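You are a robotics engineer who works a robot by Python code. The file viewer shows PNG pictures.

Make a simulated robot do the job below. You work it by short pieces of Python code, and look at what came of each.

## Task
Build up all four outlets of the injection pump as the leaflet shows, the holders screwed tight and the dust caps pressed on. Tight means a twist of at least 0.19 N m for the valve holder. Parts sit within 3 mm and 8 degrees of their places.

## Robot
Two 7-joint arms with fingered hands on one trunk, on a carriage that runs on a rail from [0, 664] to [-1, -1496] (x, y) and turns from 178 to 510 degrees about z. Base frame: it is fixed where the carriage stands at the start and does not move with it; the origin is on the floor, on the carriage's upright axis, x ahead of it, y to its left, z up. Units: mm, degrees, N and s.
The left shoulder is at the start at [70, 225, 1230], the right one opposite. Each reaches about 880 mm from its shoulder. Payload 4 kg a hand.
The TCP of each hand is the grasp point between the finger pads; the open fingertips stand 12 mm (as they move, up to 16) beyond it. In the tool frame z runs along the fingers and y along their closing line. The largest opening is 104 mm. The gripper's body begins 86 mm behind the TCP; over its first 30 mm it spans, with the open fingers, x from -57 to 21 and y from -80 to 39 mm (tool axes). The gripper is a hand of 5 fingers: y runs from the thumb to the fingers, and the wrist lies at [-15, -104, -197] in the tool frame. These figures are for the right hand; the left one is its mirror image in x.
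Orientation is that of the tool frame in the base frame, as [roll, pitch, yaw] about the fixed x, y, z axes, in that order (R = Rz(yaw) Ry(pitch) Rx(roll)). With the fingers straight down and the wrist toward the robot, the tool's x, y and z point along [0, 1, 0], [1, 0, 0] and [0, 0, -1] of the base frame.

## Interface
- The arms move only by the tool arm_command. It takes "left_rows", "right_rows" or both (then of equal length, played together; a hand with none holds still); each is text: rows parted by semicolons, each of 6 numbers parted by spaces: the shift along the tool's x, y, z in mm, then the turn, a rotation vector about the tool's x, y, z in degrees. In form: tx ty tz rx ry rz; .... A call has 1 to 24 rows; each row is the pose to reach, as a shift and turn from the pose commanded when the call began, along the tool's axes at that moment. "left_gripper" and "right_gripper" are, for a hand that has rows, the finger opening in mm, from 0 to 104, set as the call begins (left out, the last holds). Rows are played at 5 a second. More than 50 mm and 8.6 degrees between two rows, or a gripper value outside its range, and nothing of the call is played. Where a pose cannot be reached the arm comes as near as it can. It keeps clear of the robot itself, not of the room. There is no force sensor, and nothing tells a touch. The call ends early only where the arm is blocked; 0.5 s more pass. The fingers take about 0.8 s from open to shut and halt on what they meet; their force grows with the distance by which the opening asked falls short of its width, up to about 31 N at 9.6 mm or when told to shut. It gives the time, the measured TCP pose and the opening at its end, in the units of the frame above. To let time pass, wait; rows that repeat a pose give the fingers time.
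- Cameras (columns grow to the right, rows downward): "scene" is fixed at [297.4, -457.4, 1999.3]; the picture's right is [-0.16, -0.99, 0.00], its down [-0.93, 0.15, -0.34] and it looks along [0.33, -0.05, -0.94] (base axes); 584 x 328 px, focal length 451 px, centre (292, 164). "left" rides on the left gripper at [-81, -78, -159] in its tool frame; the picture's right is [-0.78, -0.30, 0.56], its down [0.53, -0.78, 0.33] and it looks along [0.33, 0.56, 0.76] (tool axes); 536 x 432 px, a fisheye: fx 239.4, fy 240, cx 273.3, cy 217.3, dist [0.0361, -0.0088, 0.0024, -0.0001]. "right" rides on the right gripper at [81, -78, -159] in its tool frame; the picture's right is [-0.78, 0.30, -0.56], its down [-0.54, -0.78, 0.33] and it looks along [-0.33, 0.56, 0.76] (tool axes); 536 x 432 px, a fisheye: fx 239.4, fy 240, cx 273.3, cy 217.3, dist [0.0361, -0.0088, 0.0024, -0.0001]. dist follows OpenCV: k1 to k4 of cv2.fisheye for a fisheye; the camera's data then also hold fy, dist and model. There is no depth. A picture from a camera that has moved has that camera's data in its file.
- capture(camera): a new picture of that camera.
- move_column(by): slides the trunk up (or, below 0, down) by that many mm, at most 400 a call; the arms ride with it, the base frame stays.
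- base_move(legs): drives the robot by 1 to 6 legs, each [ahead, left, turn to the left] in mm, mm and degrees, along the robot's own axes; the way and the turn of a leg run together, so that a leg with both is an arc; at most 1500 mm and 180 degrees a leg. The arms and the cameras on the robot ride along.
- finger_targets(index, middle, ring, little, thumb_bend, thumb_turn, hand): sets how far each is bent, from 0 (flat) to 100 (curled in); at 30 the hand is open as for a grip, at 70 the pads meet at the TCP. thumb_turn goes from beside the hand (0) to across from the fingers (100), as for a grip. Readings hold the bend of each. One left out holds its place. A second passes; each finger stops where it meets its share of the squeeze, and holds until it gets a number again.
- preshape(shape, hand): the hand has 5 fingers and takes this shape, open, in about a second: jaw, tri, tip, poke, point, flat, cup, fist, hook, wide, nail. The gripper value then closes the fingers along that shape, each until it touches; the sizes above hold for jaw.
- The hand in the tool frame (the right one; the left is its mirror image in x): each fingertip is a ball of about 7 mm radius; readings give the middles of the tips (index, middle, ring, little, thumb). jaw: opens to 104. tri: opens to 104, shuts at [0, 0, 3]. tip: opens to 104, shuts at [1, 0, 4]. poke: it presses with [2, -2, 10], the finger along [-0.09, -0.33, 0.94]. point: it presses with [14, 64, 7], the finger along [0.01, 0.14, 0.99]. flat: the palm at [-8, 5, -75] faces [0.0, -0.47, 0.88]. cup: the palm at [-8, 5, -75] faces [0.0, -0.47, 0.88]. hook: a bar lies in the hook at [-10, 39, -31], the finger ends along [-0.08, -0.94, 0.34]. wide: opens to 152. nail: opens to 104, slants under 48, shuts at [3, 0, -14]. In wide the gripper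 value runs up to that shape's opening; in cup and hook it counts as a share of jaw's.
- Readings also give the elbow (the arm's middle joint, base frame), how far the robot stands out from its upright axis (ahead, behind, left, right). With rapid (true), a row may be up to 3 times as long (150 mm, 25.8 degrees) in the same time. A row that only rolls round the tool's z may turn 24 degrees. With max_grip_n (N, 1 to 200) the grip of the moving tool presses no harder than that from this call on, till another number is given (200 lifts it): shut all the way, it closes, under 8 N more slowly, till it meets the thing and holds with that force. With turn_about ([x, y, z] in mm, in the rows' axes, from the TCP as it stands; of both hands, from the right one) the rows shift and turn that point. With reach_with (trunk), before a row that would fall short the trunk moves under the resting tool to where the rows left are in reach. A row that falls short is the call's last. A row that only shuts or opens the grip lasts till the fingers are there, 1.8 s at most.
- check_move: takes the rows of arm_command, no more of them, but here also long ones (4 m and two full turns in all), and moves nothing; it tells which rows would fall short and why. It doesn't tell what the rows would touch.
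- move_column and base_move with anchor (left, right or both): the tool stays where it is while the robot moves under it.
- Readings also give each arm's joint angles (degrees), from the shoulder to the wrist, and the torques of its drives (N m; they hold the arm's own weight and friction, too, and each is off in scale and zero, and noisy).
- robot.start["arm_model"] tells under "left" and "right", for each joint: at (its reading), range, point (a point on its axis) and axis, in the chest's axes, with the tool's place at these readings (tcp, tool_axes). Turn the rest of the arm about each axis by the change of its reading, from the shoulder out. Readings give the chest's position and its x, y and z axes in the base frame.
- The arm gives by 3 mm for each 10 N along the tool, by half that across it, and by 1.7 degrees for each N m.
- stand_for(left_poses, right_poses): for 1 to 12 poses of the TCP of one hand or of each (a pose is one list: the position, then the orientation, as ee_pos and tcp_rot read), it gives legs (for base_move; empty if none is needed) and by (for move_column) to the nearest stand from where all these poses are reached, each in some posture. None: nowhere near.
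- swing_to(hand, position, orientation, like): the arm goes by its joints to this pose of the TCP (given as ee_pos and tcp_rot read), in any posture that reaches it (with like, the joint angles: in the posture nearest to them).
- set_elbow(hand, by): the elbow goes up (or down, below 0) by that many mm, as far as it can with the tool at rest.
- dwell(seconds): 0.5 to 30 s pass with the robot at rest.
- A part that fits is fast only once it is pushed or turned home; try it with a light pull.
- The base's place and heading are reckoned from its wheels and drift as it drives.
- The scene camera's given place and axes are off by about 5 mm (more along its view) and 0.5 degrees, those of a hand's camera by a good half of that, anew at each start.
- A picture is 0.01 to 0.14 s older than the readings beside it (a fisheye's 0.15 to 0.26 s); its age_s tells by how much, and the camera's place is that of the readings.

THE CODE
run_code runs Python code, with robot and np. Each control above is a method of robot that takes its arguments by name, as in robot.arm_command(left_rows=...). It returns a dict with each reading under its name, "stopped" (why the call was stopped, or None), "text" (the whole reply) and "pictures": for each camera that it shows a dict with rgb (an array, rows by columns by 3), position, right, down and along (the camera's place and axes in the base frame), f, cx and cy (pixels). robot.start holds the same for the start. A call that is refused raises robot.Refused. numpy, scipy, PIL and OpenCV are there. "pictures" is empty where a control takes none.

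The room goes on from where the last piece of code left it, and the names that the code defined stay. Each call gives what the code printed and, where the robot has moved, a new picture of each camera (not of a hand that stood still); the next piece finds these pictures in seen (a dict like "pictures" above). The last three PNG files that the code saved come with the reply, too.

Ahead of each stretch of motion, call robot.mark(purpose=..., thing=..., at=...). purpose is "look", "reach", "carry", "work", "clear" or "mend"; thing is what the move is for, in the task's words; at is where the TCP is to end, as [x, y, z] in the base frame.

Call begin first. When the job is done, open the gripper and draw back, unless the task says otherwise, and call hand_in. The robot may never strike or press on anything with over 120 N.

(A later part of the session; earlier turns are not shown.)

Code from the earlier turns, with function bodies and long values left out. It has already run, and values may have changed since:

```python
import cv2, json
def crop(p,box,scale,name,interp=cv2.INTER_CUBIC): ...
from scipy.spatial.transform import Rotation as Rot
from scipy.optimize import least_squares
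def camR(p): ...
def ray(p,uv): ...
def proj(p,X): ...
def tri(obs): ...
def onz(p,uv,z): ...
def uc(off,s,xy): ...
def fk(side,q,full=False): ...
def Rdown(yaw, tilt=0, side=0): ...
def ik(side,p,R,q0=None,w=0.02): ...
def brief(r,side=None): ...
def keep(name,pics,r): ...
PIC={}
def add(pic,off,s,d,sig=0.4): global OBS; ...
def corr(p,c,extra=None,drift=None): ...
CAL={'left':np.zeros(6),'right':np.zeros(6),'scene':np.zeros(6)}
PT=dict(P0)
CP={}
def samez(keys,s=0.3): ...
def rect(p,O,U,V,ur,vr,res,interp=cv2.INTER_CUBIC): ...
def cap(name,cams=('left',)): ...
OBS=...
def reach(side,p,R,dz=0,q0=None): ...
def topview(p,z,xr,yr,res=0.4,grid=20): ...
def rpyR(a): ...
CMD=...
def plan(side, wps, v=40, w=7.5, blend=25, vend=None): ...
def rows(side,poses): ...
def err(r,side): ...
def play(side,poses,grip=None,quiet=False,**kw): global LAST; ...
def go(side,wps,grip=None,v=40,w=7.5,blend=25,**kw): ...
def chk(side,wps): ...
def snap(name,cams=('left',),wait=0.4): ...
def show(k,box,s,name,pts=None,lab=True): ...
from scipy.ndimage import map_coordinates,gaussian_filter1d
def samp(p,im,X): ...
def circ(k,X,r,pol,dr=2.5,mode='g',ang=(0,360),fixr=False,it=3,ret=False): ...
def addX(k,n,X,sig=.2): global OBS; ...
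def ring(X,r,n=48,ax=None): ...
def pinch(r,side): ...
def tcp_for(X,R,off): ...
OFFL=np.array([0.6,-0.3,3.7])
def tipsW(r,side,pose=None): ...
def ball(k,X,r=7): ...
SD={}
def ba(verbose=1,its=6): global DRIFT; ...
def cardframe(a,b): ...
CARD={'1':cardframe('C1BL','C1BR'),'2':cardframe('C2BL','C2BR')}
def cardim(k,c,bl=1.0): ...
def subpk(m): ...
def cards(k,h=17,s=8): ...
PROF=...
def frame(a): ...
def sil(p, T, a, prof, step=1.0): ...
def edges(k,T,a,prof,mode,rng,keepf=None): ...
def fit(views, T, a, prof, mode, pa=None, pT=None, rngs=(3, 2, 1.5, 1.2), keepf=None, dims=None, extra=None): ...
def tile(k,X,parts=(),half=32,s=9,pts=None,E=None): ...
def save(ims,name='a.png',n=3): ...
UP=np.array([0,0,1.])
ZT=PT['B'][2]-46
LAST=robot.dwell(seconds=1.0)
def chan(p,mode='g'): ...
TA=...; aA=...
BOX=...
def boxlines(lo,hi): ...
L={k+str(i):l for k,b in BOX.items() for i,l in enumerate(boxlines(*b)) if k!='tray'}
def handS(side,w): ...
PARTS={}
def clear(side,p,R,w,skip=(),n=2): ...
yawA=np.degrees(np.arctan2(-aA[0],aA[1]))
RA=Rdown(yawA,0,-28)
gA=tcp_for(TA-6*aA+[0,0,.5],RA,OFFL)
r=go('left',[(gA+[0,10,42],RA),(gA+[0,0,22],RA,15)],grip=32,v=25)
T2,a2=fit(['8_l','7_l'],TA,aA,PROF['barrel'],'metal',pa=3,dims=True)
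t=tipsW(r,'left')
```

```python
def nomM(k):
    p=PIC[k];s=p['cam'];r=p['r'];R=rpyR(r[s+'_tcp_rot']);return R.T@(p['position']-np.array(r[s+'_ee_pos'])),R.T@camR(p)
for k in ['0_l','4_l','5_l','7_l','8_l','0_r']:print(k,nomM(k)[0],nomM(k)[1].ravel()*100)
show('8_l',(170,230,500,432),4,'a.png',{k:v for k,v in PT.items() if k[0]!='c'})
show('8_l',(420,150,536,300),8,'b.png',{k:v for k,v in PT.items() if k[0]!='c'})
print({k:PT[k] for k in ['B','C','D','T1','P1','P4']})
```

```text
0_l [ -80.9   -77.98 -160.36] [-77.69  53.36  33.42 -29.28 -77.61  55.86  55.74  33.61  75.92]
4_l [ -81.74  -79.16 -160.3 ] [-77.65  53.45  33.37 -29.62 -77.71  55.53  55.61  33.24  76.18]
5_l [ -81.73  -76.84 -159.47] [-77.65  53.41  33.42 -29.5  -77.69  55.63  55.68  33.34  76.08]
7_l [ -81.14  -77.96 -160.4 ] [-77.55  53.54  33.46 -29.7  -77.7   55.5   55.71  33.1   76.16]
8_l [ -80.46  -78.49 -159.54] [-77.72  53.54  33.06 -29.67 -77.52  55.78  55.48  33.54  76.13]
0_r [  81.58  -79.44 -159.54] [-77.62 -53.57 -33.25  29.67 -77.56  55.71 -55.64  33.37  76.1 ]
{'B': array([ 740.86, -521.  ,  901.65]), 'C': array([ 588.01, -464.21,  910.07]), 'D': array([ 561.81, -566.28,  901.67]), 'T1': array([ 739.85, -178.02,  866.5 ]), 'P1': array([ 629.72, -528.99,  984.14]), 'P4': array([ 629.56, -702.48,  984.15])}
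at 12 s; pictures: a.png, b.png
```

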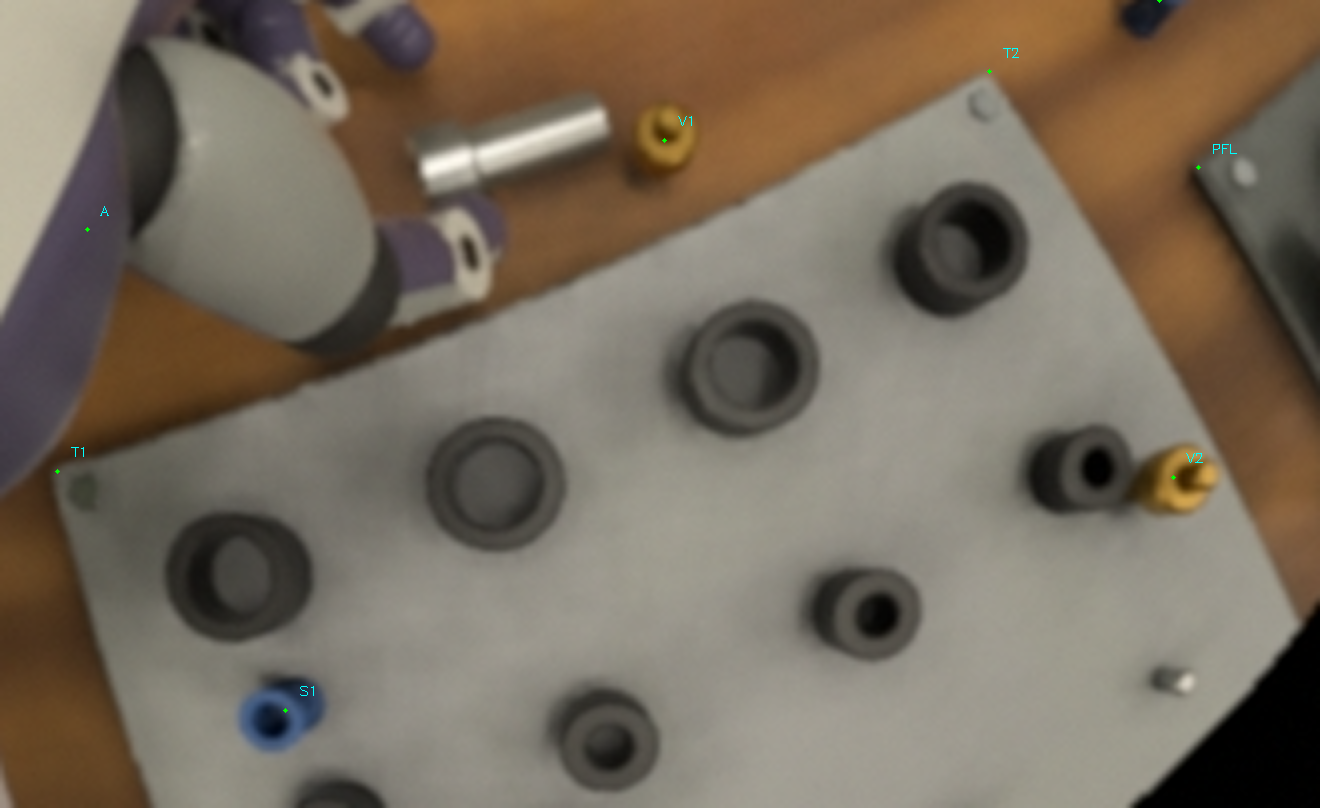

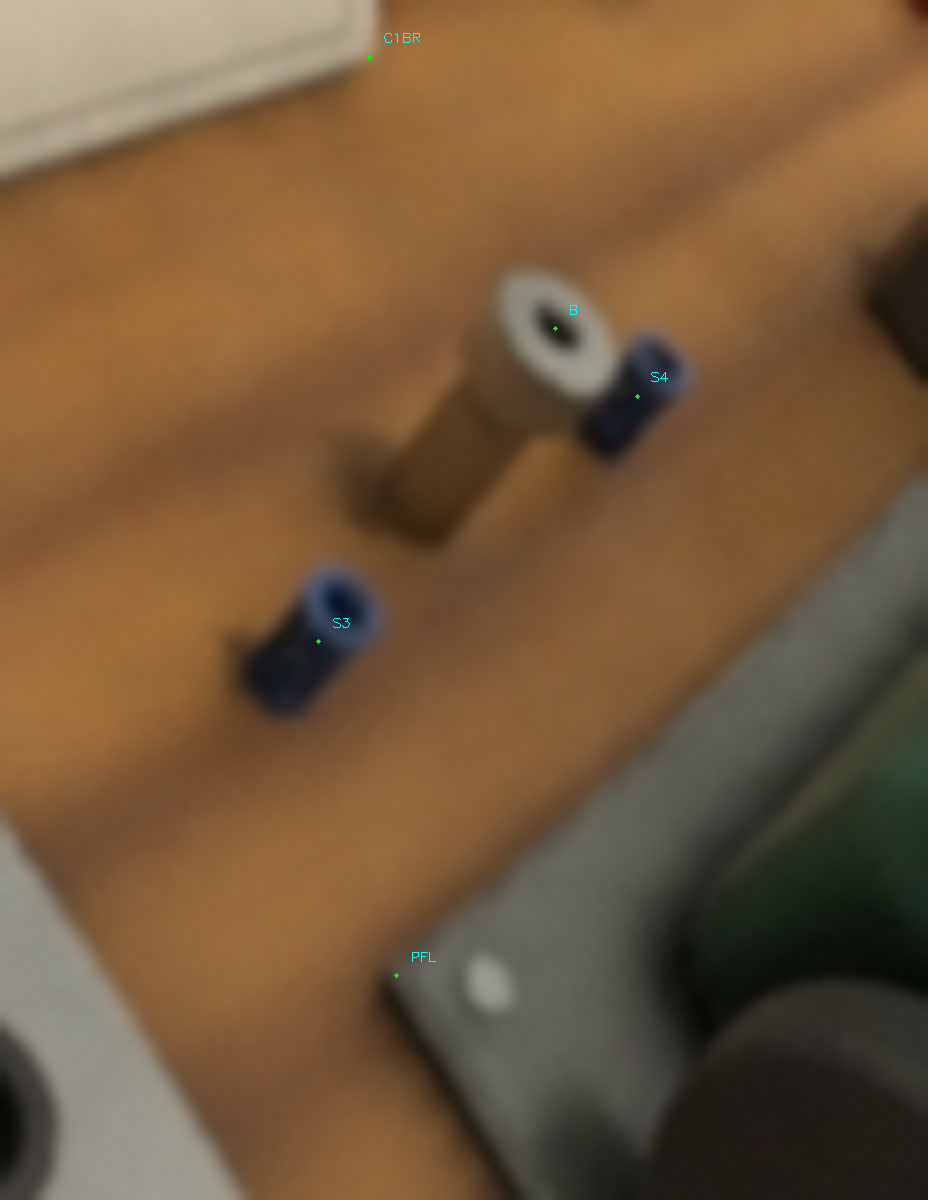

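```python
MN={'left':(np.array([-81.1,-78.1,-159.9]),None),'right':(np.array([81.1,-78.1,-159.9]),None)}
Rm=Rot.from_matrix([nomM(k)[1] for k in ['0_l','4_l','5_l','7_l','8_l']]).mean().as_matrix()
MN['left']=(MN['left'][0],Rm);Mx=np.diag([-1,1,1.]);MN['right']=(MN['right'][0],Mx@Rm@Mx)
def mount(s):
    t,R=MN[s];c=CAL[s];return t+R@c[:3],R@Rot.from_rotvec(np.radians(c[3:])).as_matrix()
def tool(k):
    t,Rm=mount(PIC[k]['cam']);R=camR(CP[k])@Rm.T;return CP[k]['position']-R@t,R
OBS=[o for o in OBS if not(o[1][0] in 'SV' and len(o[1])==2)]
add('8_l',(420,150),8,dict(B=(556,326),U3=(341,603),U4=(655,364),PFL=(394,970)),.3)
add('8_l',(170,230),4,dict(T1=(55,470),T2=(990,72),U1=(271,720),Q4=(1098,467),Q3=(877,615)),.3)
add('7_l',(260,150),4,dict(U1=(317,885),U2=(563,1017),Q3=(859,763),Q4=(1080,604)),.4)
add('4_l',(340,90),6,dict(U3=(69,800),U4=(385,581)),.4)
add('4_l',(210,190),6,dict(U1=(138,797),U2=(273,908),Q4=(643,668),Q3=(462,753)),.5)
add('0_s',(140,130),7,dict(U1=(217,397),U2=(327,500),U3=(899,166),U4=(1149,125)),.4)
ba(1)
for k in ['7_l','8_l']:
    for n in ['U1','U2']:
        if any(o[0]==k and o[1]==n for o in OBS):
            X,r_,e,c=circ(k,PT[n],3.3,1,1.5,'b');print(k,n,X-PT[n],r_,e,c);addX(k,n,X,.2)
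ba(0)
for k in ['B','U1','U2','U3','U4','T1','Q3','Q4','P1']:print(k,PT[k],SD[k])
ZT=PT['B'][2]-46
TA,aA=fit(['8_l','7_l'],[776.8,-278,ZT+11.3],[.06,1,.1],PROF['barrel'],'metal',pa=3,dims=True,extra=lambda T,a:[(a[2]-.1)*500],keepf=lambda k,o,uv:~((k=='8_l')&(uv[:,1]>274)&(uv[:,0]<295)));print(ZT,TA,aA*100,fit.sd,fit.dr)
for k in ['4_l','5_l','7_l','8_l']:
    p,R=tool(k);c=PIC[k]['cmd'];print(k,p-c[0],np.degrees(Rot.from_matrix(R@c[1].T).as_rotvec()))
t=tipsW(r,'left',tool('8_l'))
save([tile('8_l',TA,[(TA,aA,PROF['barrel'])],50,9,dict(i=ball('8_l',t[0]),t=ball('8_l',t[4])))])
```

```text
left [-0.04 -0.09 -3.73  0.08  0.4   0.19] +- [1.24 1.41 1.45 0.09 0.09 0.11]
right [ 1.13 -0.39 -1.66  0.23  0.14 -0.05] +- [1.41 1.47 1.67 0.13 0.11 0.1 ]
scene [ 2.23 -2.1   2.87 -0.11  0.5  -0.04] +- [2.09 2.62 1.93 0.14 0.09 0.12]
3_l 47 med 0.09 [-0.06 -0.23 -0.83 -0.06  0.05 -0.04] []
3_r 51 med 0.09 [-0.24 -0.39  0.04 -0.01  0.   -0.  ] []
4_l 49 med 0.07 [ 0.05  0.65  0.4   0.05 -0.06  0.08] []
5_l 15 med 0.06 [-0.15  0.29  0.16  0.    0.04 -0.01] []
7_l 17 med 0.11 [ 0.65 -1.04  0.41 -0.05 -0.04 -0.08] []
8_l 28 med 0.09 [-0.28  0.73  0.14  0.05 -0.02  0.06] []
7_l U1 [-0.6   1.14  0.  ] 3.2284312624516747 0.08865940905642189 60
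7_l U2 [-0.89  0.64  0.  ] 3.222061171315271 0.025084578415919045 60
8_l U1 [-0.12  0.15  0.  ] 3.340514476396074 0.04002521642870649 60
B [ 741.14 -521.    901.7 ] [1.77 1.2  1.36]
U1 [ 677.11 -215.03  888.34] [1.77 1.4  1.97]
U2 [ 631.24 -252.19  887.83] [1.8  1.34 1.79]
U3 [ 731.68 -475.09  877.94] [1.78 1.29 1.46]
U4 [ 733.73 -572.32  876.55] [1.82 1.33 1.51]
T1 [ 740.28 -177.81  866.4 ] [1.82 1.38 1.44]
Q3 [ 650.75 -323.37  884.14] [1.76 1.27 1.64]
Q4 [ 650.45 -377.86  883.32] [1.75 1.29 1.54]
P1 [ 629.92 -528.97  983.97] [1.68 1.17 1.33]
855.697646818624 [ 777.1  -278.35  865.82] [ 6.02 99.32 10.  ] [0.26 0.1  0.65 0.24 0.11 0.11 0.06] [0.39 0.68]
4_l [-0.81 -0.56  0.81] [ 0.06  0.05 -0.03]
5_l [ 0.06 -2.17  0.2 ] [ 0.03  0.14 -0.06]
7_l [ 1.   -2.54  0.95] [ 0.04  0.04 -0.16]
8_l [-0.11 -2.35  0.97] [ 0.01 -0.26 -0.22]
at 12 s; pictures: a.png
```

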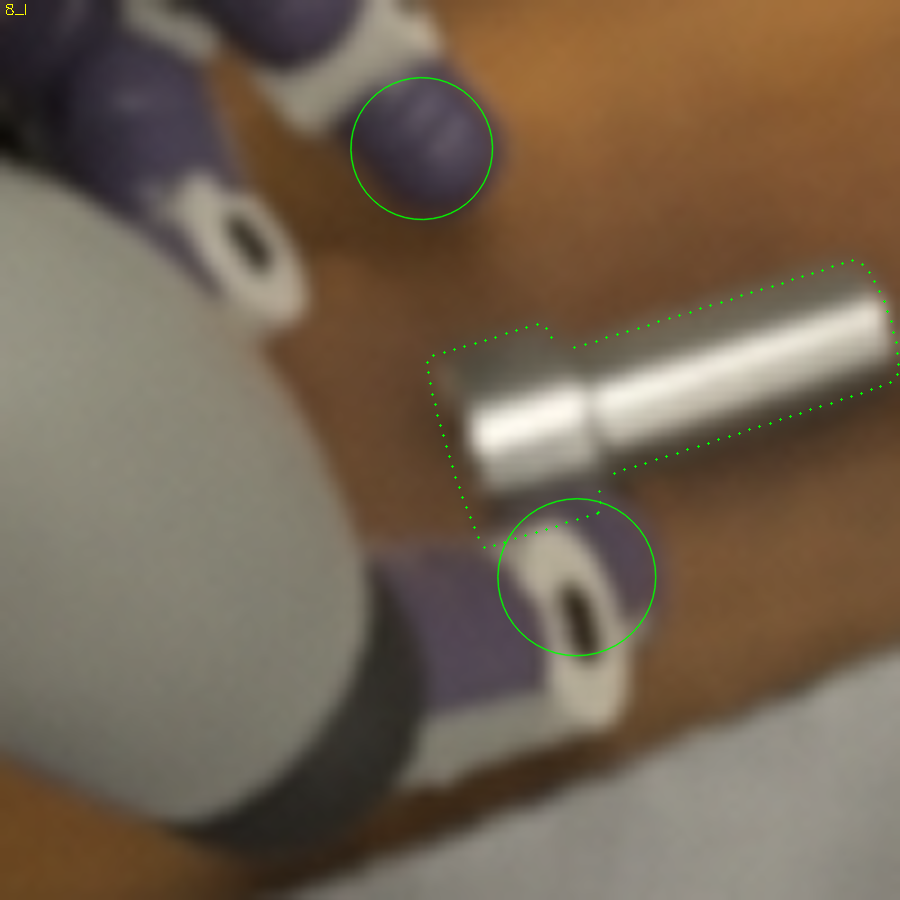

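```python
OBS=[(('5_l',)+o[1:]) if (o[0]=='7_l' and o[1] in('Q3','Q4')) else o for o in OBS];ba(0)
def rebase(k,rot=True):
    s=PIC[k]['cam'];p,R=tool(k);d=p-CMD[s][0];dr=Rot.from_matrix(R@CMD[s][1].T).as_rotvec()
    CMD[s]=(p,Rot.from_rotvec(dr*(.6 if rot else 0)).as_matrix()@CMD[s][1]);print('rebase',k,d,np.degrees(dr))
rebase('8_l')
yawA=np.degrees(np.arctan2(-aA[0],aA[1]));RA=Rdown(yawA,0,-28)
cA=TA-6.3*aA;cA[2]=866.7;gA=tcp_for(cA,RA,OFFL);print(gA)
robot.mark(purpose='mend',thing='barrel',at=list(gA))
r=go('left',[(gA,RA)],v=10)
r=play('left',[CMD['left']],grip=0,max_grip_n=20);print(r['left_fingertips'])
snap('9');cards('9_l');ba(0)
r=go('left',[(gA+[0,3,45],RA)],v=15);print(r['left_fingertips'])
snap('10');cards('10_l');ba(0)
save([tile(k,tool(k)[0],[],55,7) for k in ['9_l','10_l']])
```

```text
rebase 8_l [-0.17 -2.35  0.98] [ 0.   -0.26 -0.23]
[ 777.1  -283.42  870.25]
t 13.7 left cmd [ 777.1  -283.42  870.25] err [ 0.4  -0.18  1.75] [0.01 0.09 0.12] w 32.7 chest z 1223.0
t 14.4 left cmd [ 777.1  -283.42  870.25] err [-0.8   0.72  2.45] [0.02 0.26 0.03] w 14.9 chest z 1223.0
[[-0.6, 14.9, 4.2], [8.4, -4.1, -46.7], [24.2, -7.0, -55.2], [36.3, -8.6, -61.6], [-1.0, -19.5, 4.2]]
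t 15.9 left cmd [ 777.1  -280.42  915.25] err [-0.6   2.02 -0.85] [0.12 0.35 0.38] w 13.2 chest z 1224.3
[[-0.5, 13.0, 4.3], [7.8, -3.0, -57.4], [25.7, -7.0, -63.5], [35.1, -7.1, -70.3], [-1.4, -17.7, 2.6]]
at 16 s; pictures: scene, left, a.png
```

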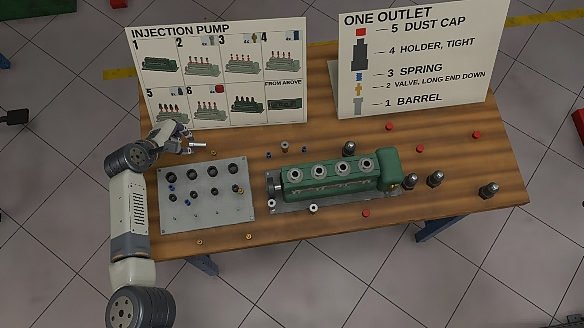

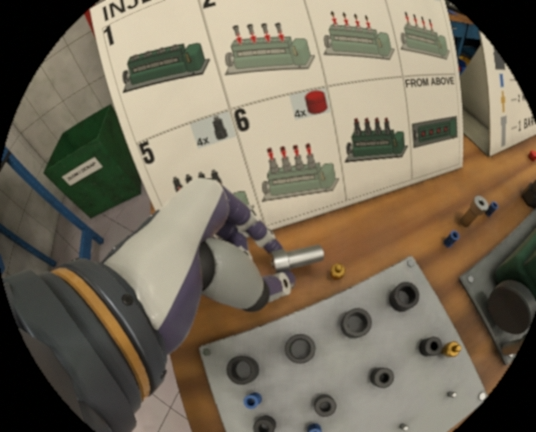

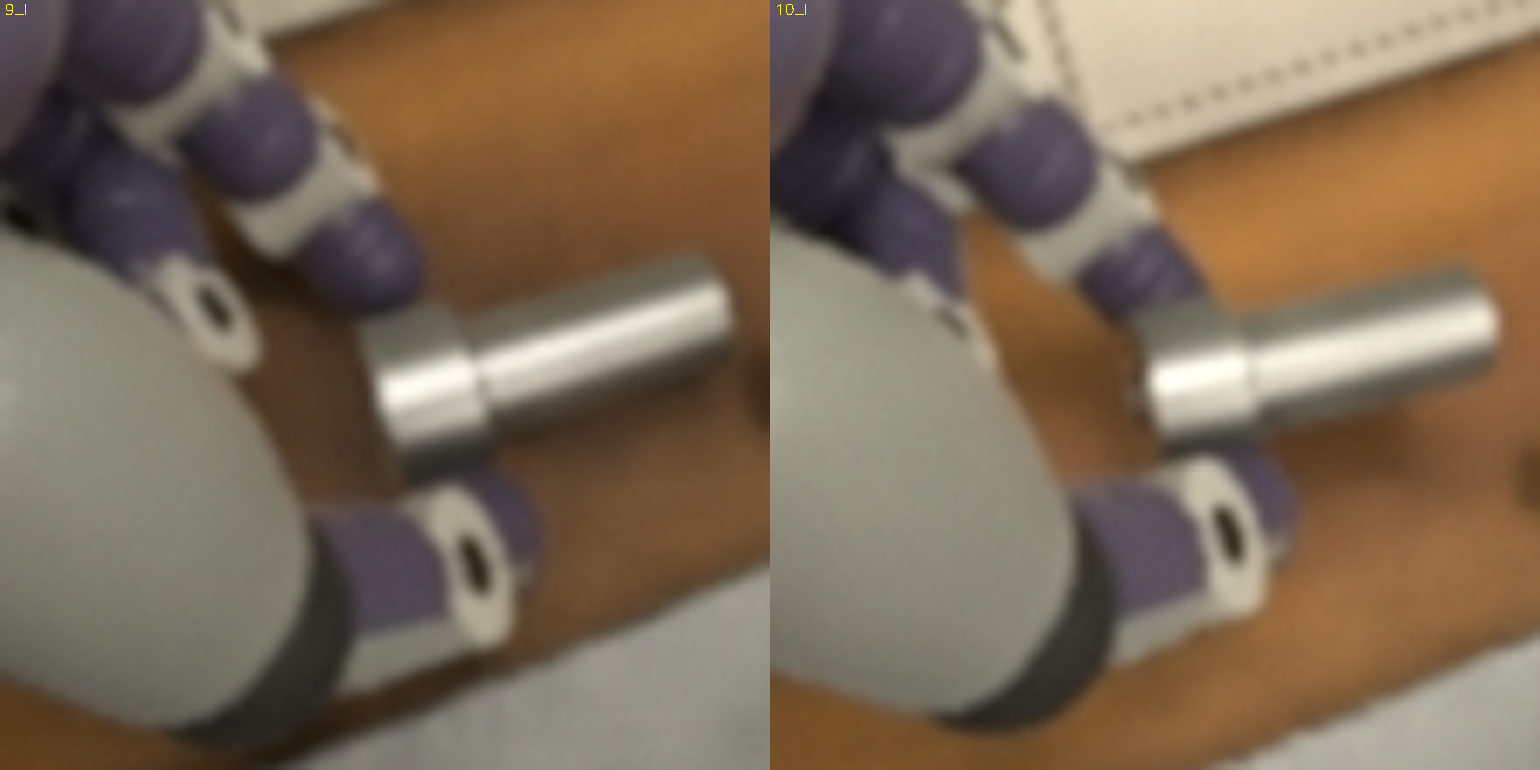

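```python
snap('10',('scene',))
p,R=tool('10_l');pc=p+R@pinch(r,'left');print(pinch(r,'left'))
kf=lambda k,o,uv:~((k[-1]=='l')&(o[:,5]==0)&(o[:,2]<-.5))
T,a=fit(['10_l','10_s'],pc+6*aA,aA,PROF['barrel'],'metal',pa=6,pT=2,dims=True,keepf=kf,rngs=(4,3,2,1.5));print(T,a,fit.sd,fit.dr)
print('in hand',R.T@(T-p),R.T@a,np.degrees(np.arctan2((R.T@a)[0],-(R.T@a)[2])))
save([tile('10_l',T-15*a,[(T,a,PROF['barrel'])],40,9,E=fit.E),tile('10_s',T-15*a,[(T,a,PROF['barrel'])],15,24,E=fit.E)])
INH=(R.T@(T-p),R.T@a)
def camof(side,p,R):
    t,Rm=mount(side);q=dict(PIC['0_'+side[0]]);q['position']=p+R@t;q['right'],q['down'],q['along']=(R@Rm).T;return q
def visible(side,p,R,w,Xs):
    c=camof(side,p,R);uv=proj(c,Xs);m=np.minimum(np.minimum(uv[:,1],432-uv[:,1]),255-np.hypot(uv[:,0]-273,uv[:,1]-217)).min()
    S_=handS(side,w)[:-2];C=p+S_[:,:3]@R.T-c['position'];D=Xs-c['position'];D/=np.linalg.norm(D,axis=1)[:,None]
    dc=np.linalg.norm(C,axis=1);ang=np.arccos(np.clip(D@(C/dc[:,None]).T,-1,1))-np.arcsin(np.clip(S_[:,3]/dc,0,1))
    return m,np.degrees(ang.min())
Xs=np.array([PT[k]+[0,0,z] for k in['P1','P4'] for z in(0,70)])
res=[]
for cpos in [(640,-880,1080),(600,-880,1080),(560,-870,1080),(640,-900,1100)]:
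  for yaw in range(30,151,15):
    for tl in [0,-15,-30,-45,15]:
      for s in [-45,-30,-15,0,15,30,45]:
        R=Rdown(yaw,tl,s);p=np.array(cpos)-R@mount('right')[0];m,an=visible('right',p,R,40,Xs)
        if m<25 or an<5:continue
        c=clear('right',p,R,40)[0]
        if c[0]<25:continue
        res.append((cpos,yaw,tl,s,p,m,an,c))
print(len(res))
for x in sorted(res,key=lambda x:abs(x[1]-60)+abs(x[2])+abs(x[3]))[:25]:
    q,e=reach('right',x[4],Rdown(*x[1:4]),q0=[40,40,40,70,40,-70,-20]);print(x[:4],np.round(x[4]),'%.0f %.0f'%x[5:7],x[7],'%.0f'%e,np.round(q))
```

```text
[-0.95 -2.35  3.45]
[ 775.26 -277.4   913.66] [-0.02  0.93  0.38] [0.72 0.49 1.52 0.97 1.88 0.7  0.08] [-1.48  0.97]
in hand [ 1.53 -0.85  0.74] [ 0.64 -0.07 -0.77] 39.834891801465815
176
((600, -880, 1080), 60, -30, 0) [ 744. -791.  979.] 43 38 (53.7, 'gov', 9) 0 [ 59.   9.  21.  40.  52. -85. -79.]
((600, -880, 1080), 75, -15, 0) [ 708. -787.  944.] 26 27 (28.4, 'gov', 7) 0 [ 63.   9.  14.  33.  44. -94. -86.]
((640, -900, 1100), 60, -15, 15) [ 734. -815.  948.] 27 38 (58.7, 'gov', 7) 14 [ 75.  16. -10.   7.  68. -81. -77.]
((640, -900, 1100), 60, -30, 0) [ 784. -811.  999.] 28 49 (71.6, 'card2', 18) 8 [ 76.  16.   6.   7.  65. -74. -91.]
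((640, -880, 1080), 60, -30, 15) [ 754. -768.  964.] 58 39 (55.2, 'gov', 10) 13 [ 73.  13.   6.   7.  67. -78. -82.]
((640, -880, 1080), 75, -30, 0) [ 756. -757.  979.] 62 37 (63.9, 'gov', 11) 16 [ 75.  13.  -9.   7.  79. -81. -97.]
((640, -880, 1080), 90, -15, 0) [ 720. -762.  944.] 49 25 (34.7, 'H1', 0) 19 [  76.   11.  -18.    7.   71.  -89. -102.]
((600, -880, 1080), 60, -45, 0) [ 755. -773. 1021.] 65 41 (68.3, 'gov', 9) 0 [ 59.   6.  29.  39.  60. -85. -83.]
((600, -880, 1080), 75, -30, 0) [ 716. -757.  979.] 78 25 (25.4, 'gov', 9) 0 [ 63.   8.  22.  31.  51. -95. -88.]
((560, -870, 1080), 60, -30, -15) [ 729. -803. 1003.] 29 36 (53.4, 'gov', 7) 0 [ 47.  10.  13.  65.  59. -80. -76.]
((560, -870, 1080), 60, -45, 0) [ 715. -763. 1021.] 94 28 (37.6, 'gov', 8) 0 [ 49.   5.  24.  59.  66. -87. -74.]
((560, -870, 1080), 75, -15, -15) [ 702. -789.  969.] 32 23 (27.2, 'gov', 7) 0 [ 50.  12.   6.  61.  54. -90. -81.]
((640, -900, 1100), 60, -30, 15) [ 754. -788.  984.] 65 38 (61.8, 'gov', 7) 14 [ 74.  15.   4.   7.  70. -80. -81.]
((640, -900, 1100), 75, -15, 15) [ 709. -794.  948.] 44 27 (32.1, 'gov', 7) 21 [ 76.  14. -18.   7.  73. -90. -84.]
((640, -900, 1100), 75, -30, 0) [ 756. -777.  999.] 73 36 (71.4, 'gov', 7) 16 [ 77.  14.  -3.   7.  73. -84. -96.]
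((640, -900, 1100), 90, -15, 0) [ 720. -782.  964.] 59 25 (38.9, 'gov', 1) 20 [  78.   12.  -14.    7.   67.  -91. -102.]
((640, -880, 1080), 45, -15, 30) [ 722. -791.  925.] 26 38 (25.5, 'gov', 7) 6 [ 71.  15.   3.   7.  61. -79. -62.]
((640, -880, 1080), 60, -45, 15) [ 770. -751. 1006.] 62 40 (70.1, 'gov', 11) 14 [ 72.  13.  10.   7.  79. -78. -87.]
((640, -880, 1080), 75, -30, -15) [ 786. -771. 1003.] 35 45 (73.3, 'card2', 7) 6 [  77.   12.    6.    7.   66.  -76. -107.]
((640, -880, 1080), 75, -30, 15) [ 721. -743.  964.] 88 26 (30.3, 'gov', 10) 22 [ 73.  13. -15.   7.  85. -88. -87.]
((640, -880, 1080), 75, -45, 0) [ 762. -736. 1021.] 80 37 (77.9, 'gov', 11) 17 [ 74.  12.   3.   7.  82. -84. -99.]
((640, -880, 1080), 90, -15, -15) [ 756. -765.  969.] 38 32 (67.4, 'H1', 0) 10 [  78.   11.   -8.    7.   64.  -83. -111.]
((640, -880, 1080), 90, -30, 0) [ 720. -731.  979.] 100 23 (38.4, 'gov', 8) 21 [  75.   11.  -11.    7.   79.  -92. -102.]
((640, -880, 1080), 105, 0, -15) [ 735. -773.  944.] 55 22 (32.5, 'gov', 4) 7 [  79.    8.  -13.    7.   54.  -87. -119.]
((600, -880, 1080), 45, -30, 15) [ 739. -802.  964.] 25 41 (47.2, 'gov', 8) 0 [ 54.   9.  23.  44.  53. -82. -63.]
at 16 s; pictures: a.png
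```

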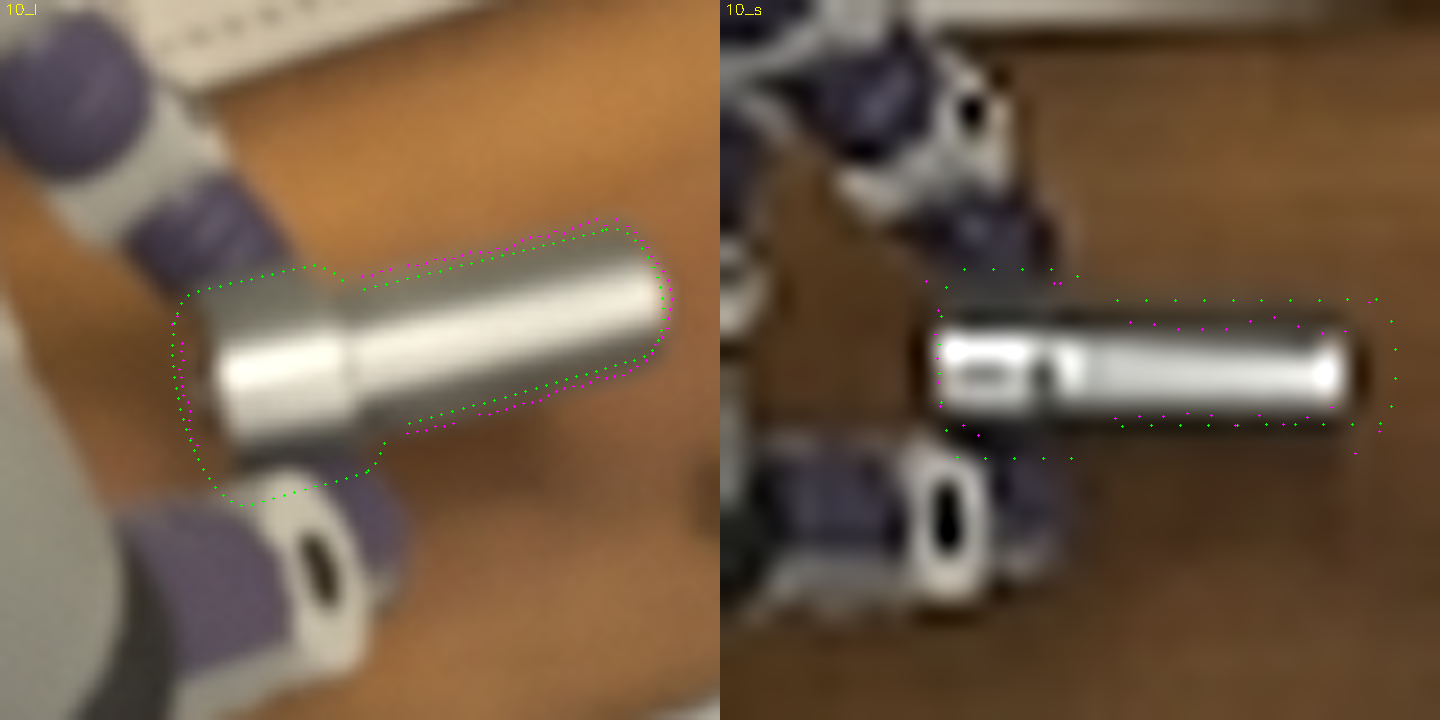

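```python
def play2(L,Rr,gl=None,gr=None,**kw):
    global LAST
    n=max(len(L),len(Rr));L=L+[L[-1]]*(n-len(L));Rr=Rr+[Rr[-1]]*(n-len(Rr))
    for i in range(0,n,24):
        a=dict(left_rows=rows('left',L[i:i+24]),right_rows=rows('right',Rr[i:i+24]))
        if i==0 and gl is not None:a['left_gripper']=gl
        if i==0 and gr is not None:a['right_gripper']=gr
        r=robot.arm_command(**a,**kw);CMD['left']=L[i:i+24][-1];CMD['right']=Rr[i:i+24][-1];LAST=r
        if r['stopped'] or 'short' in r['text']:print('!!',r['text']);break
    for s in CMD:e=err(r,s);print('t',r['time'],s,'cmd',CMD[s][0],'err',e[0],e[1],'w',r[s+'_gripper_width'],'chest z',r['chest position'][2])
    return r
def pathclear(side,poses,w,skip=()):
    return min((clear(side,p,R,w,skip,1)[0]+(i,) for i,(p,R) in enumerate(poses)))
def chkp(side,ps):
    ps=ps[-1::-max(1,int(np.ceil(len(ps)/24)))][::-1];t=robot.check_move(**{side+'_rows':rows(side,ps)})['text'];print(t.split('\n'+side+' fingertips')[0]);return t.startswith('every row')
def settle(name,cams=('left','right'),s=0.5):
    global LAST
    LAST=robot.dwell(seconds=s);snap(name,cams,0)
    return [cards(name+'_'+c[0]) for c in cams]
RR=Rdown(62,-35,0);pR=np.array([600,-878,1078])-RR@mount('right')[0];print(pR,visible('right',pR,RR,45,Xs))
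RI=Rdown(-60,0,48);hov=tcp_for(PT['P1']+[0,0,40+14],RI,[-1,-2,3.5])
PL=plan('left',[([755,-330,990],Rdown(-15,0,-5)),(hov+[10,40,15],Rdown(-55,0,42)),(hov,RI,20)])
PR=plan('right',[(pR+[-40,-30,50],Rdown(55,-30,0)),(pR,RR,25)])
print(len(PL),len(PR),pathclear('left',PL,18),pathclear('right',PR,45))
if chkp('left',PL) and chkp('right',PR):
    robot.mark(purpose='carry',thing='barrel',at=list(hov))
    r=play2(PL,PR,gr=45);print(r['left_fingertips']);print(settle('11',('left','right','scene')),err(LAST,'left'),err(LAST,'right'))
```

```text
[ 744.75 -776.84  990.18] (np.float64(63.55056188452579), np.float64(37.06818163657164))
15 15 (43.8, 'V1', 7, 0) (46.4, 'gov', 7, 12)
every row is in reach
every row is in reach
t 20.1 left cmd [ 628.93 -532.49 1041.4 ] err [ 1.07  1.39 -0.9 ] [-0.2   0.35  0.3 ] w 14.6 chest z 1224.0
t 20.1 right cmd [ 744.75 -776.84  990.18] err [-1.15 -1.26 -0.88] [ 0.08 -0.27  0.1 ] w 43.7 chest z 1224.0
[[-1.5, 13.3, 4.4], [7.8, -1.6, -59.0], [25.3, -3.4, -64.6], [36.8, -5.2, -71.1], [-1.4, -17.3, 2.5]]
[23, 15, 53] (array([ 0.97,  1.29, -0.9 ]), array([-0.2 ,  0.35,  0.3 ])) (array([ 0.85, -2.16,  0.62]), array([ 0.08, -0.27,  0.1 ]))
at 21 s; pictures: scene, right, left
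```

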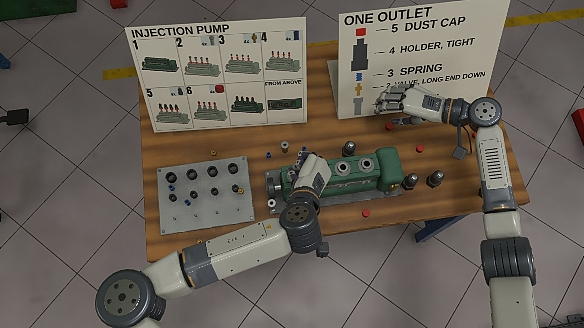

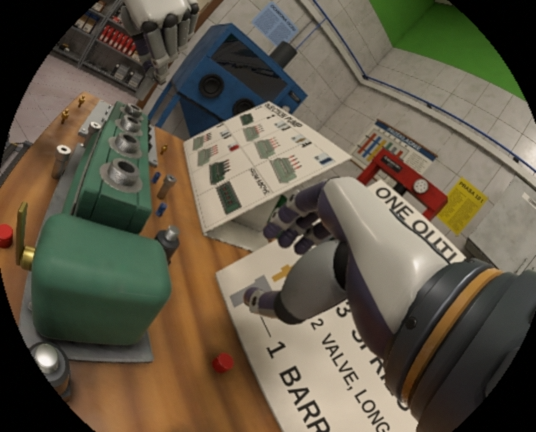

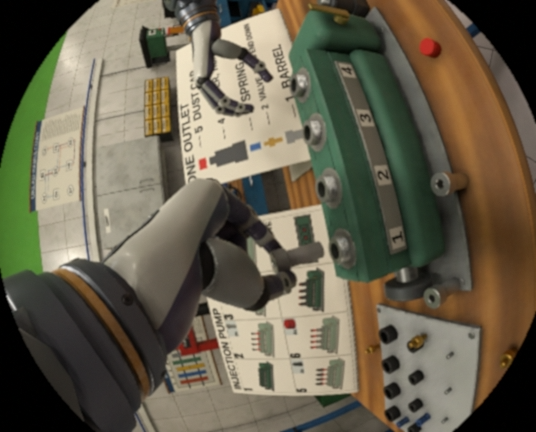

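```python
def vframe(k,X):
    d=np.asarray(X)-CP[k]['position'];d=d/np.linalg.norm(d);U=np.cross(d,UP);U/=np.linalg.norm(U);V=np.cross(d,U);return d,U,V
def vuv(k,X,Y,hw,hh,res):
    d,U,V=vframe(k,X);c=CP[k]['position'];D=np.linalg.norm(X-c);Y=np.asarray(Y)-c;Y=Y*(D/(Y@d))[...,None]+c-X
    return np.stack([(Y@U+hw)/res,(Y@V+hh)/res],-1)
def vview(k,X,parts=(),hw=35,hh=45,res=.1,lines=(),E=None,gain=1.0):
    X=np.asarray(X,float);d,U,V=vframe(k,X);im=rect(CP[k],X,U,V,(-hw,hw),(-hh,hh),res)
    im=np.clip(im*gain,0,255).astype(np.uint8).copy()
    for T,a,prof in parts:
        o,_=sil(CP[k],np.array(T),a,prof,.8)
        for q in vuv(k,X,T+o[:,:3]@frame(a).T,hw,hh,res):cv2.circle(im,(int(round(q[0])),int(round(q[1]))),1,(0,255,0),-1)
    for l in lines:
        for q in vuv(k,X,l,hw,hh,res):cv2.circle(im,(int(round(q[0])),int(round(q[1]))),1,(255,255,0),-1)
    if E and k in E:
        for uv in E[k][1]:
            o,dd=ray(CP[k],uv);q=vuv(k,X,o+dd*100,hw,hh,res);cv2.circle(im,(int(round(q[0])),int(round(q[1]))),1,(255,0,255),-1)
    cv2.putText(im,k,(4,14),0,.5,(255,255,0));return im
ba(1)
p,R=tool('11_l');T=p+R@INH[0];a=R@INH[1];print(T,a)
prings=lambda P:[ring(PT[P],7.2,24),ring(PT[P],11.8,32)]
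save([vview(k,PT['P1']+[0,0,25],[(T,a,PROF['barrel'])],lines=prings('P1'),gain=1.4) for k in['11_l','11_r']])
show('11_r',(0,70,260,280),5,'b.png',{k:v for k,v in PT.items() if k[0]!='c'})
show('11_l',(270,30,480,330),5,'c.png',{k:v for k,v in PT.items() if k[0]!='c'})
```

```text
left [ 0.05 -0.97 -5.82  0.12  0.32  0.01] +- [0.64 0.65 0.78 0.06 0.06 0.07]
right [ 2.49 -0.01 -3.    0.3   0.26 -0.08] +- [0.91 0.85 0.93 0.08 0.07 0.08]
scene [ 3.12 -1.67  0.7  -0.01  0.53 -0.1 ] +- [1.66 2.09 1.44 0.1  0.08 0.07]
8_l 28 med 0.07 [-0.32  0.31 -0.08  0.06 -0.02  0.  ] []
9_l 14 med 0.05 [ 0.56  0.02  1.09 -0.02 -0.07  0.02] []
10_l 22 med 0.05 [ 0.09 -0.04 -0.06 -0.02 -0.    0.08] []
11_l 23 med 0.09 [-0.62  0.21  0.16 -0.05 -0.01  0.01] []
11_r 15 med 0.09 [-0.24 -0.4  -0.05  0.02 -0.01 -0.05] []
11_s 53 med 0.05 [0. 0. 0. 0. 0. 0.] []
[ 631.59 -530.81 1041.88] [-0.16 -0.    0.99]
at 21 s; pictures: a.png, b.png, c.png
```

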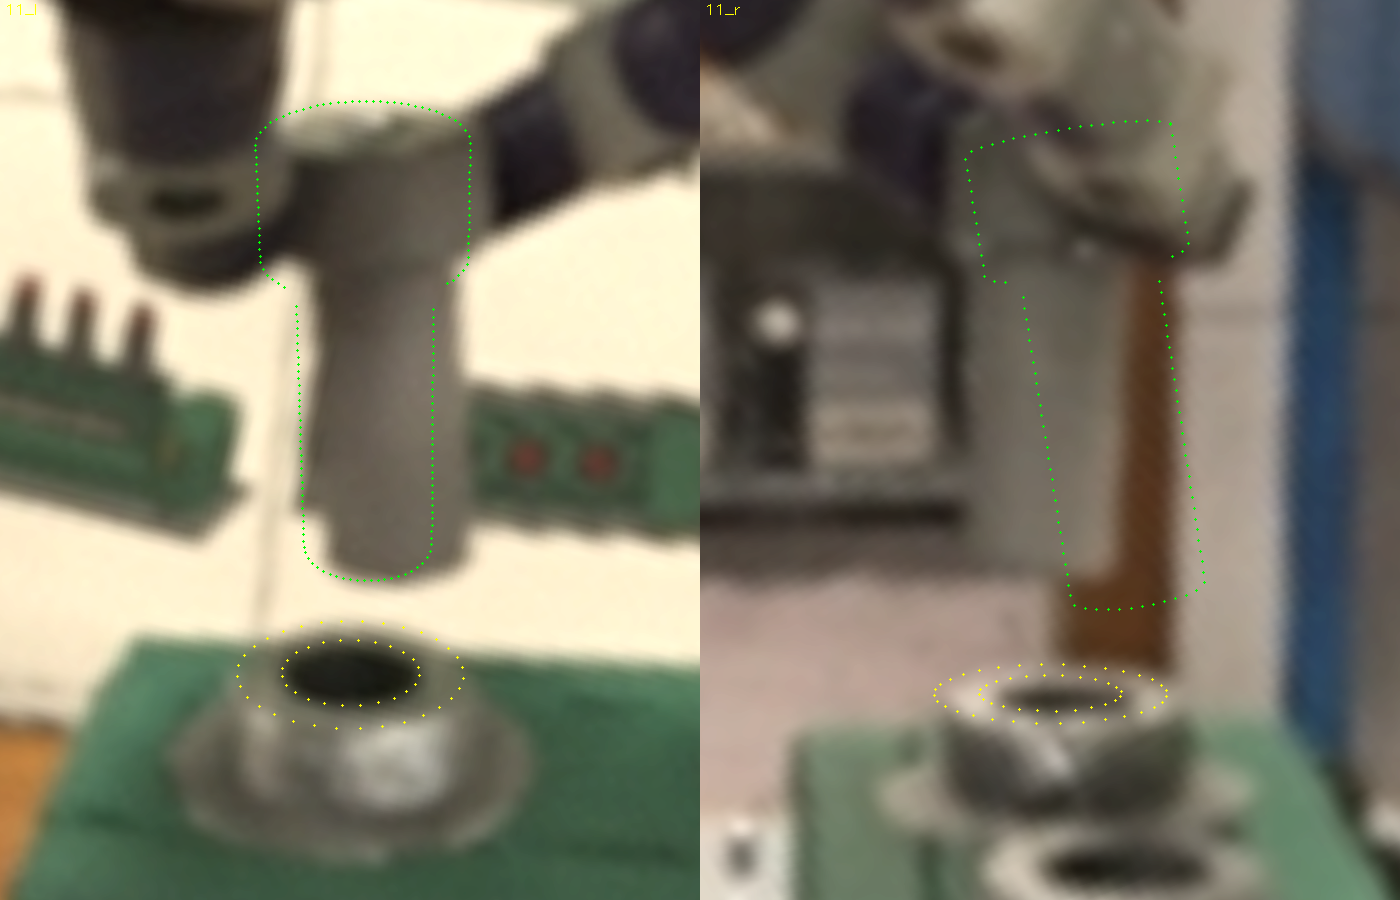

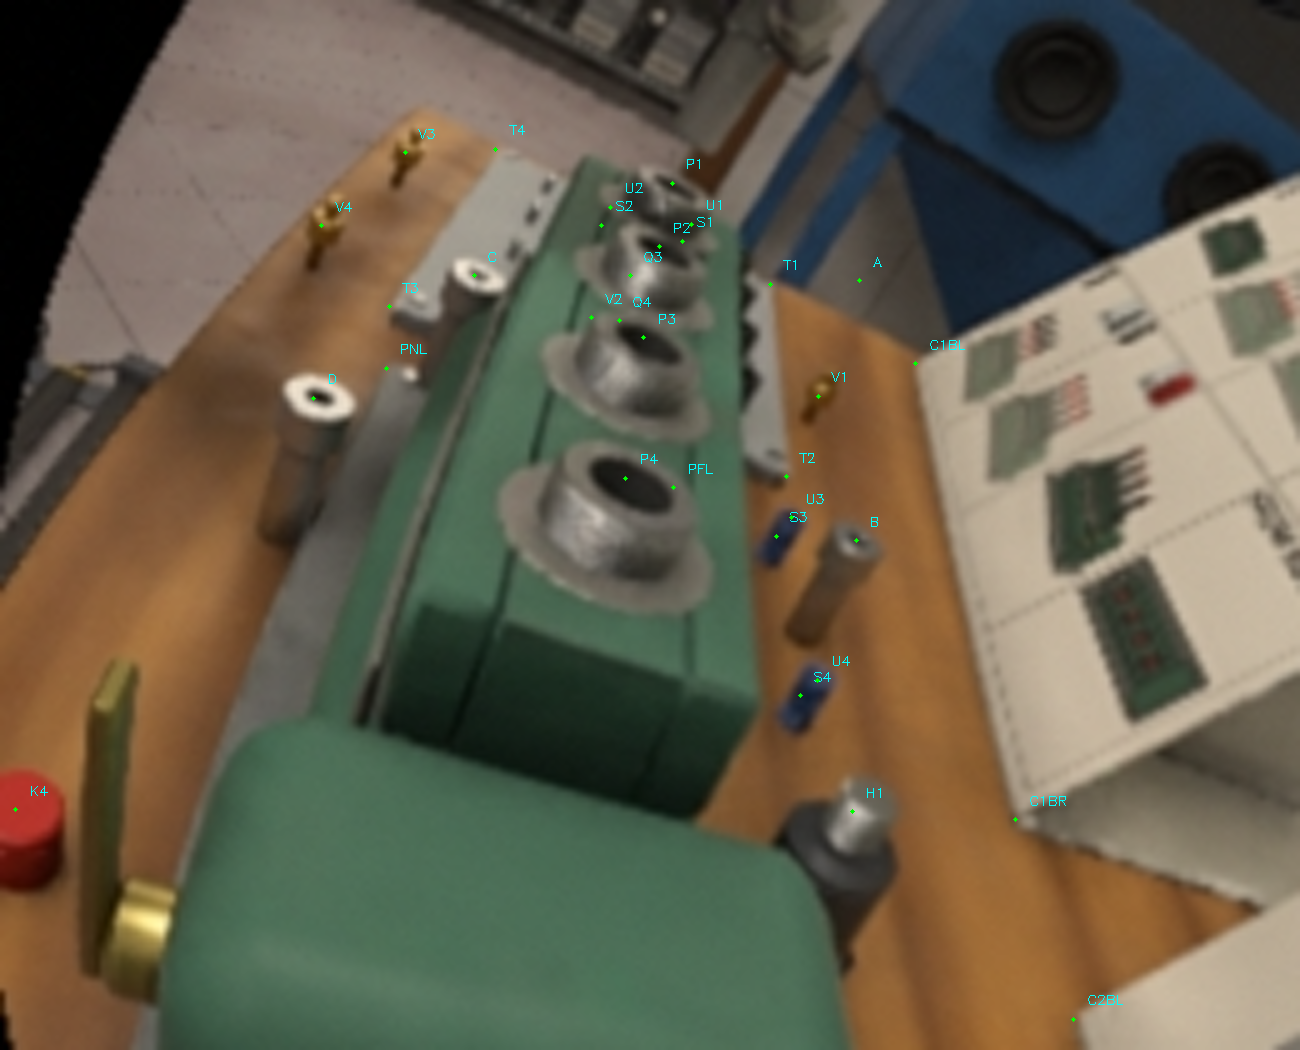

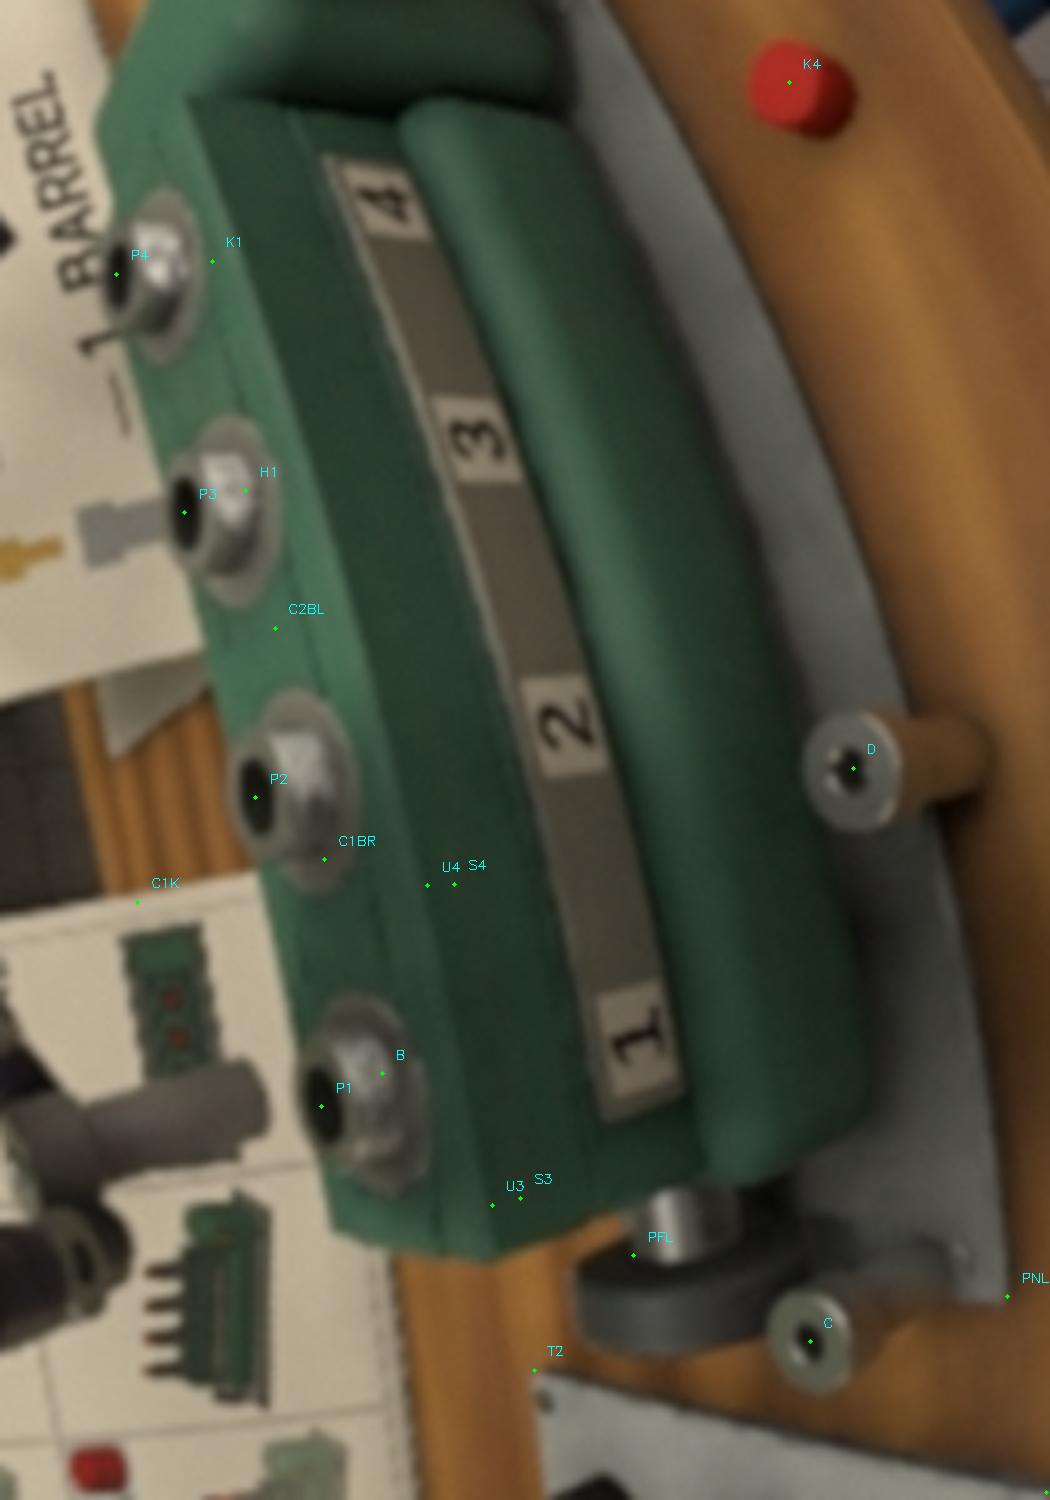

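```python
def hole(k,X,r,pol=1,mode='g',rng=2.0,sel=None):
    # image shift of a level circle, from its edge
    p=CP[k];im=chan(p,mode);uv=proj(p,ring(X,r,60));c=proj(p,X);tg=np.gradient(uv,axis=0)[:-1];ds=np.linalg.norm(tg,axis=1);uv=uv[:-1]
    n=np.stack([tg[:,1],-tg[:,0]],1)/ds[:,None];n*=np.sign(((uv-c)*n).sum(1))[:,None];x=np.zeros(3)
    for rg in (rng,1.3,1.):
        s=np.arange(-rg-.6,rg+.61,.05);b=uv+x[:2]+x[2]*n;q=b[:,None]+s[None,:,None]*n[:,None]
        gr=pol*gaussian_filter1d(map_coordinates(im,[q[...,1],q[...,0]],order=3,mode='nearest'),5,axis=1,order=1,mode='nearest')[:,12:-12];s=s[12:-12]
        i=gr.argmax(1);w=gr.max(1)*20;ok=(i>0)&(i<len(s)-1)&(w>4)
        if sel is not None:ok&=sel(n)
        if ok.sum()<25:return None
        d=((b+s[i][:,None]*n-uv)*n).sum(1)
        f=least_squares(lambda x:n[ok]@x[:2]+x[2]-d[ok],x,loss='cauchy',f_scale=.2);x=f.x
    return c+x[:2],x,np.median(np.abs(f.fun)),ok.sum()
def addhole(k,n,r,sig=.2,**kw):
    global OBS
    h=hole(k,PT[n],r,**kw)
    if h is None or h[2]>.25:print(k,n,'no');return
    OBS=[o for o in OBS if not(o[0]==k and o[1]==n)]+[(k,n,h[0],sig)];print(k,n,h[1],'%.2f %d'%h[2:],end=' | ')
for k in['11_l','11_r']:
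    for n in['P1','P2','P3','P4']:addhole(k,n,7.2,.15)
    for n in 'CD':addhole(k,n,3.7,.3)
add('11_r',(0,70),5,dict(B=(853,541)),.3)
ba(1);print({k:PT[k] for k in['P1','P2','P3','P4','B','C','D']})
def shank(k,o,uv):return o[:,5]==1
T,a=fit(['11_l','11_r'],[629,-532.5,1043],UP,PROF['barrel'],'rgb',pa=4,pT=4,dims=True,keepf=shank,rngs=(2.5,2,1.5,1.2));print(T,a*57.3,fit.sd,fit.dr,'bottom-port',T-46*a-PT['P1'])
save([vview(k,PT['P1']+[0,0,25],[(T,a,PROF['barrel'])],lines=prings('P1'),gain=1.4,E=fit.E) for k in['11_l','11_r']])
```

```text
11_l P1 [-0.66 -0.1   0.75] 0.16 53 | 11_l P2 [ 0.24 -0.05 -0.23] 0.08 60 | 11_l P3 [ 0.23  0.36 -0.13] 0.05 60 | 11_l P4 [ 0.26  0.48 -0.19] 0.15 60 | 11_l C [ 0.01  0.08 -0.3 ] 0.10 60 | 11_l D [-0.17  0.51 -0.21] 0.10 58 | 11_r P1 [ 0.65  0.95 -0.23] 0.09 60 | 11_r P2 [ 0.88  1.14 -0.07] 0.08 60 | 11_r P3 [1.08 1.19 0.02] 0.07 58 | 11_r P4 [1.21 1.32 0.09] 0.09 60 | 11_r C [ 0.93 -0.03  0.04] 0.05 60 | 11_r D [ 1.18 -0.19  0.02] 0.15 60 | left [-0.18 -1.15 -5.8   0.1   0.32 -0.01] +- [0.57 0.59 0.73 0.06 0.05 0.06]
right [ 2.42 -0.63 -3.64  0.26  0.29 -0.1 ] +- [0.86 0.75 0.9  0.07 0.07 0.07]
scene [ 2.32 -1.71  0.51  0.01  0.56 -0.12] +- [1.55 2.03 1.41 0.1  0.07 0.06]
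8_l 28 med 0.08 [-0.36  0.3  -0.01  0.05 -0.02  0.01] []
9_l 14 med 0.05 [ 0.53  0.03  1.18 -0.02 -0.07  0.02] []
10_l 22 med 0.06 [ 0.05 -0.05  0.01 -0.02 -0.01  0.08] []
11_l 29 med 0.09 [-0.6   0.37  0.04 -0.03 -0.02  0.02] [('P1', [0.7, 0.1])]
11_r 22 med 0.16 [-0.62 -0.48  0.01  0.01 -0.01 -0.06] [('B', [1.0, -0.1])]
11_s 53 med 0.04 [0. 0. 0. 0. 0. 0.] []
{'P1': array([ 630.61, -529.71,  985.47]), 'P2': array([ 630.52, -587.57,  985.43]), 'P3': array([ 630.54, -645.33,  985.46]), 'P4': array([ 630.68, -703.11,  985.45]), 'B': array([ 741.55, -521.48,  903.89]), 'C': array([ 588.62, -464.91,  911.64]), 'D': array([ 562.63, -566.87,  903.92])}
[ 630.22 -532.03 1046.27] [ 2.8   3.58 57.12] [0.53 0.24 0.14 0.42 0.9  1.   0.06] [0.   0.47] bottom-port [-2.64 -5.19 14.95]
at 21 s; pictures: a.png
```

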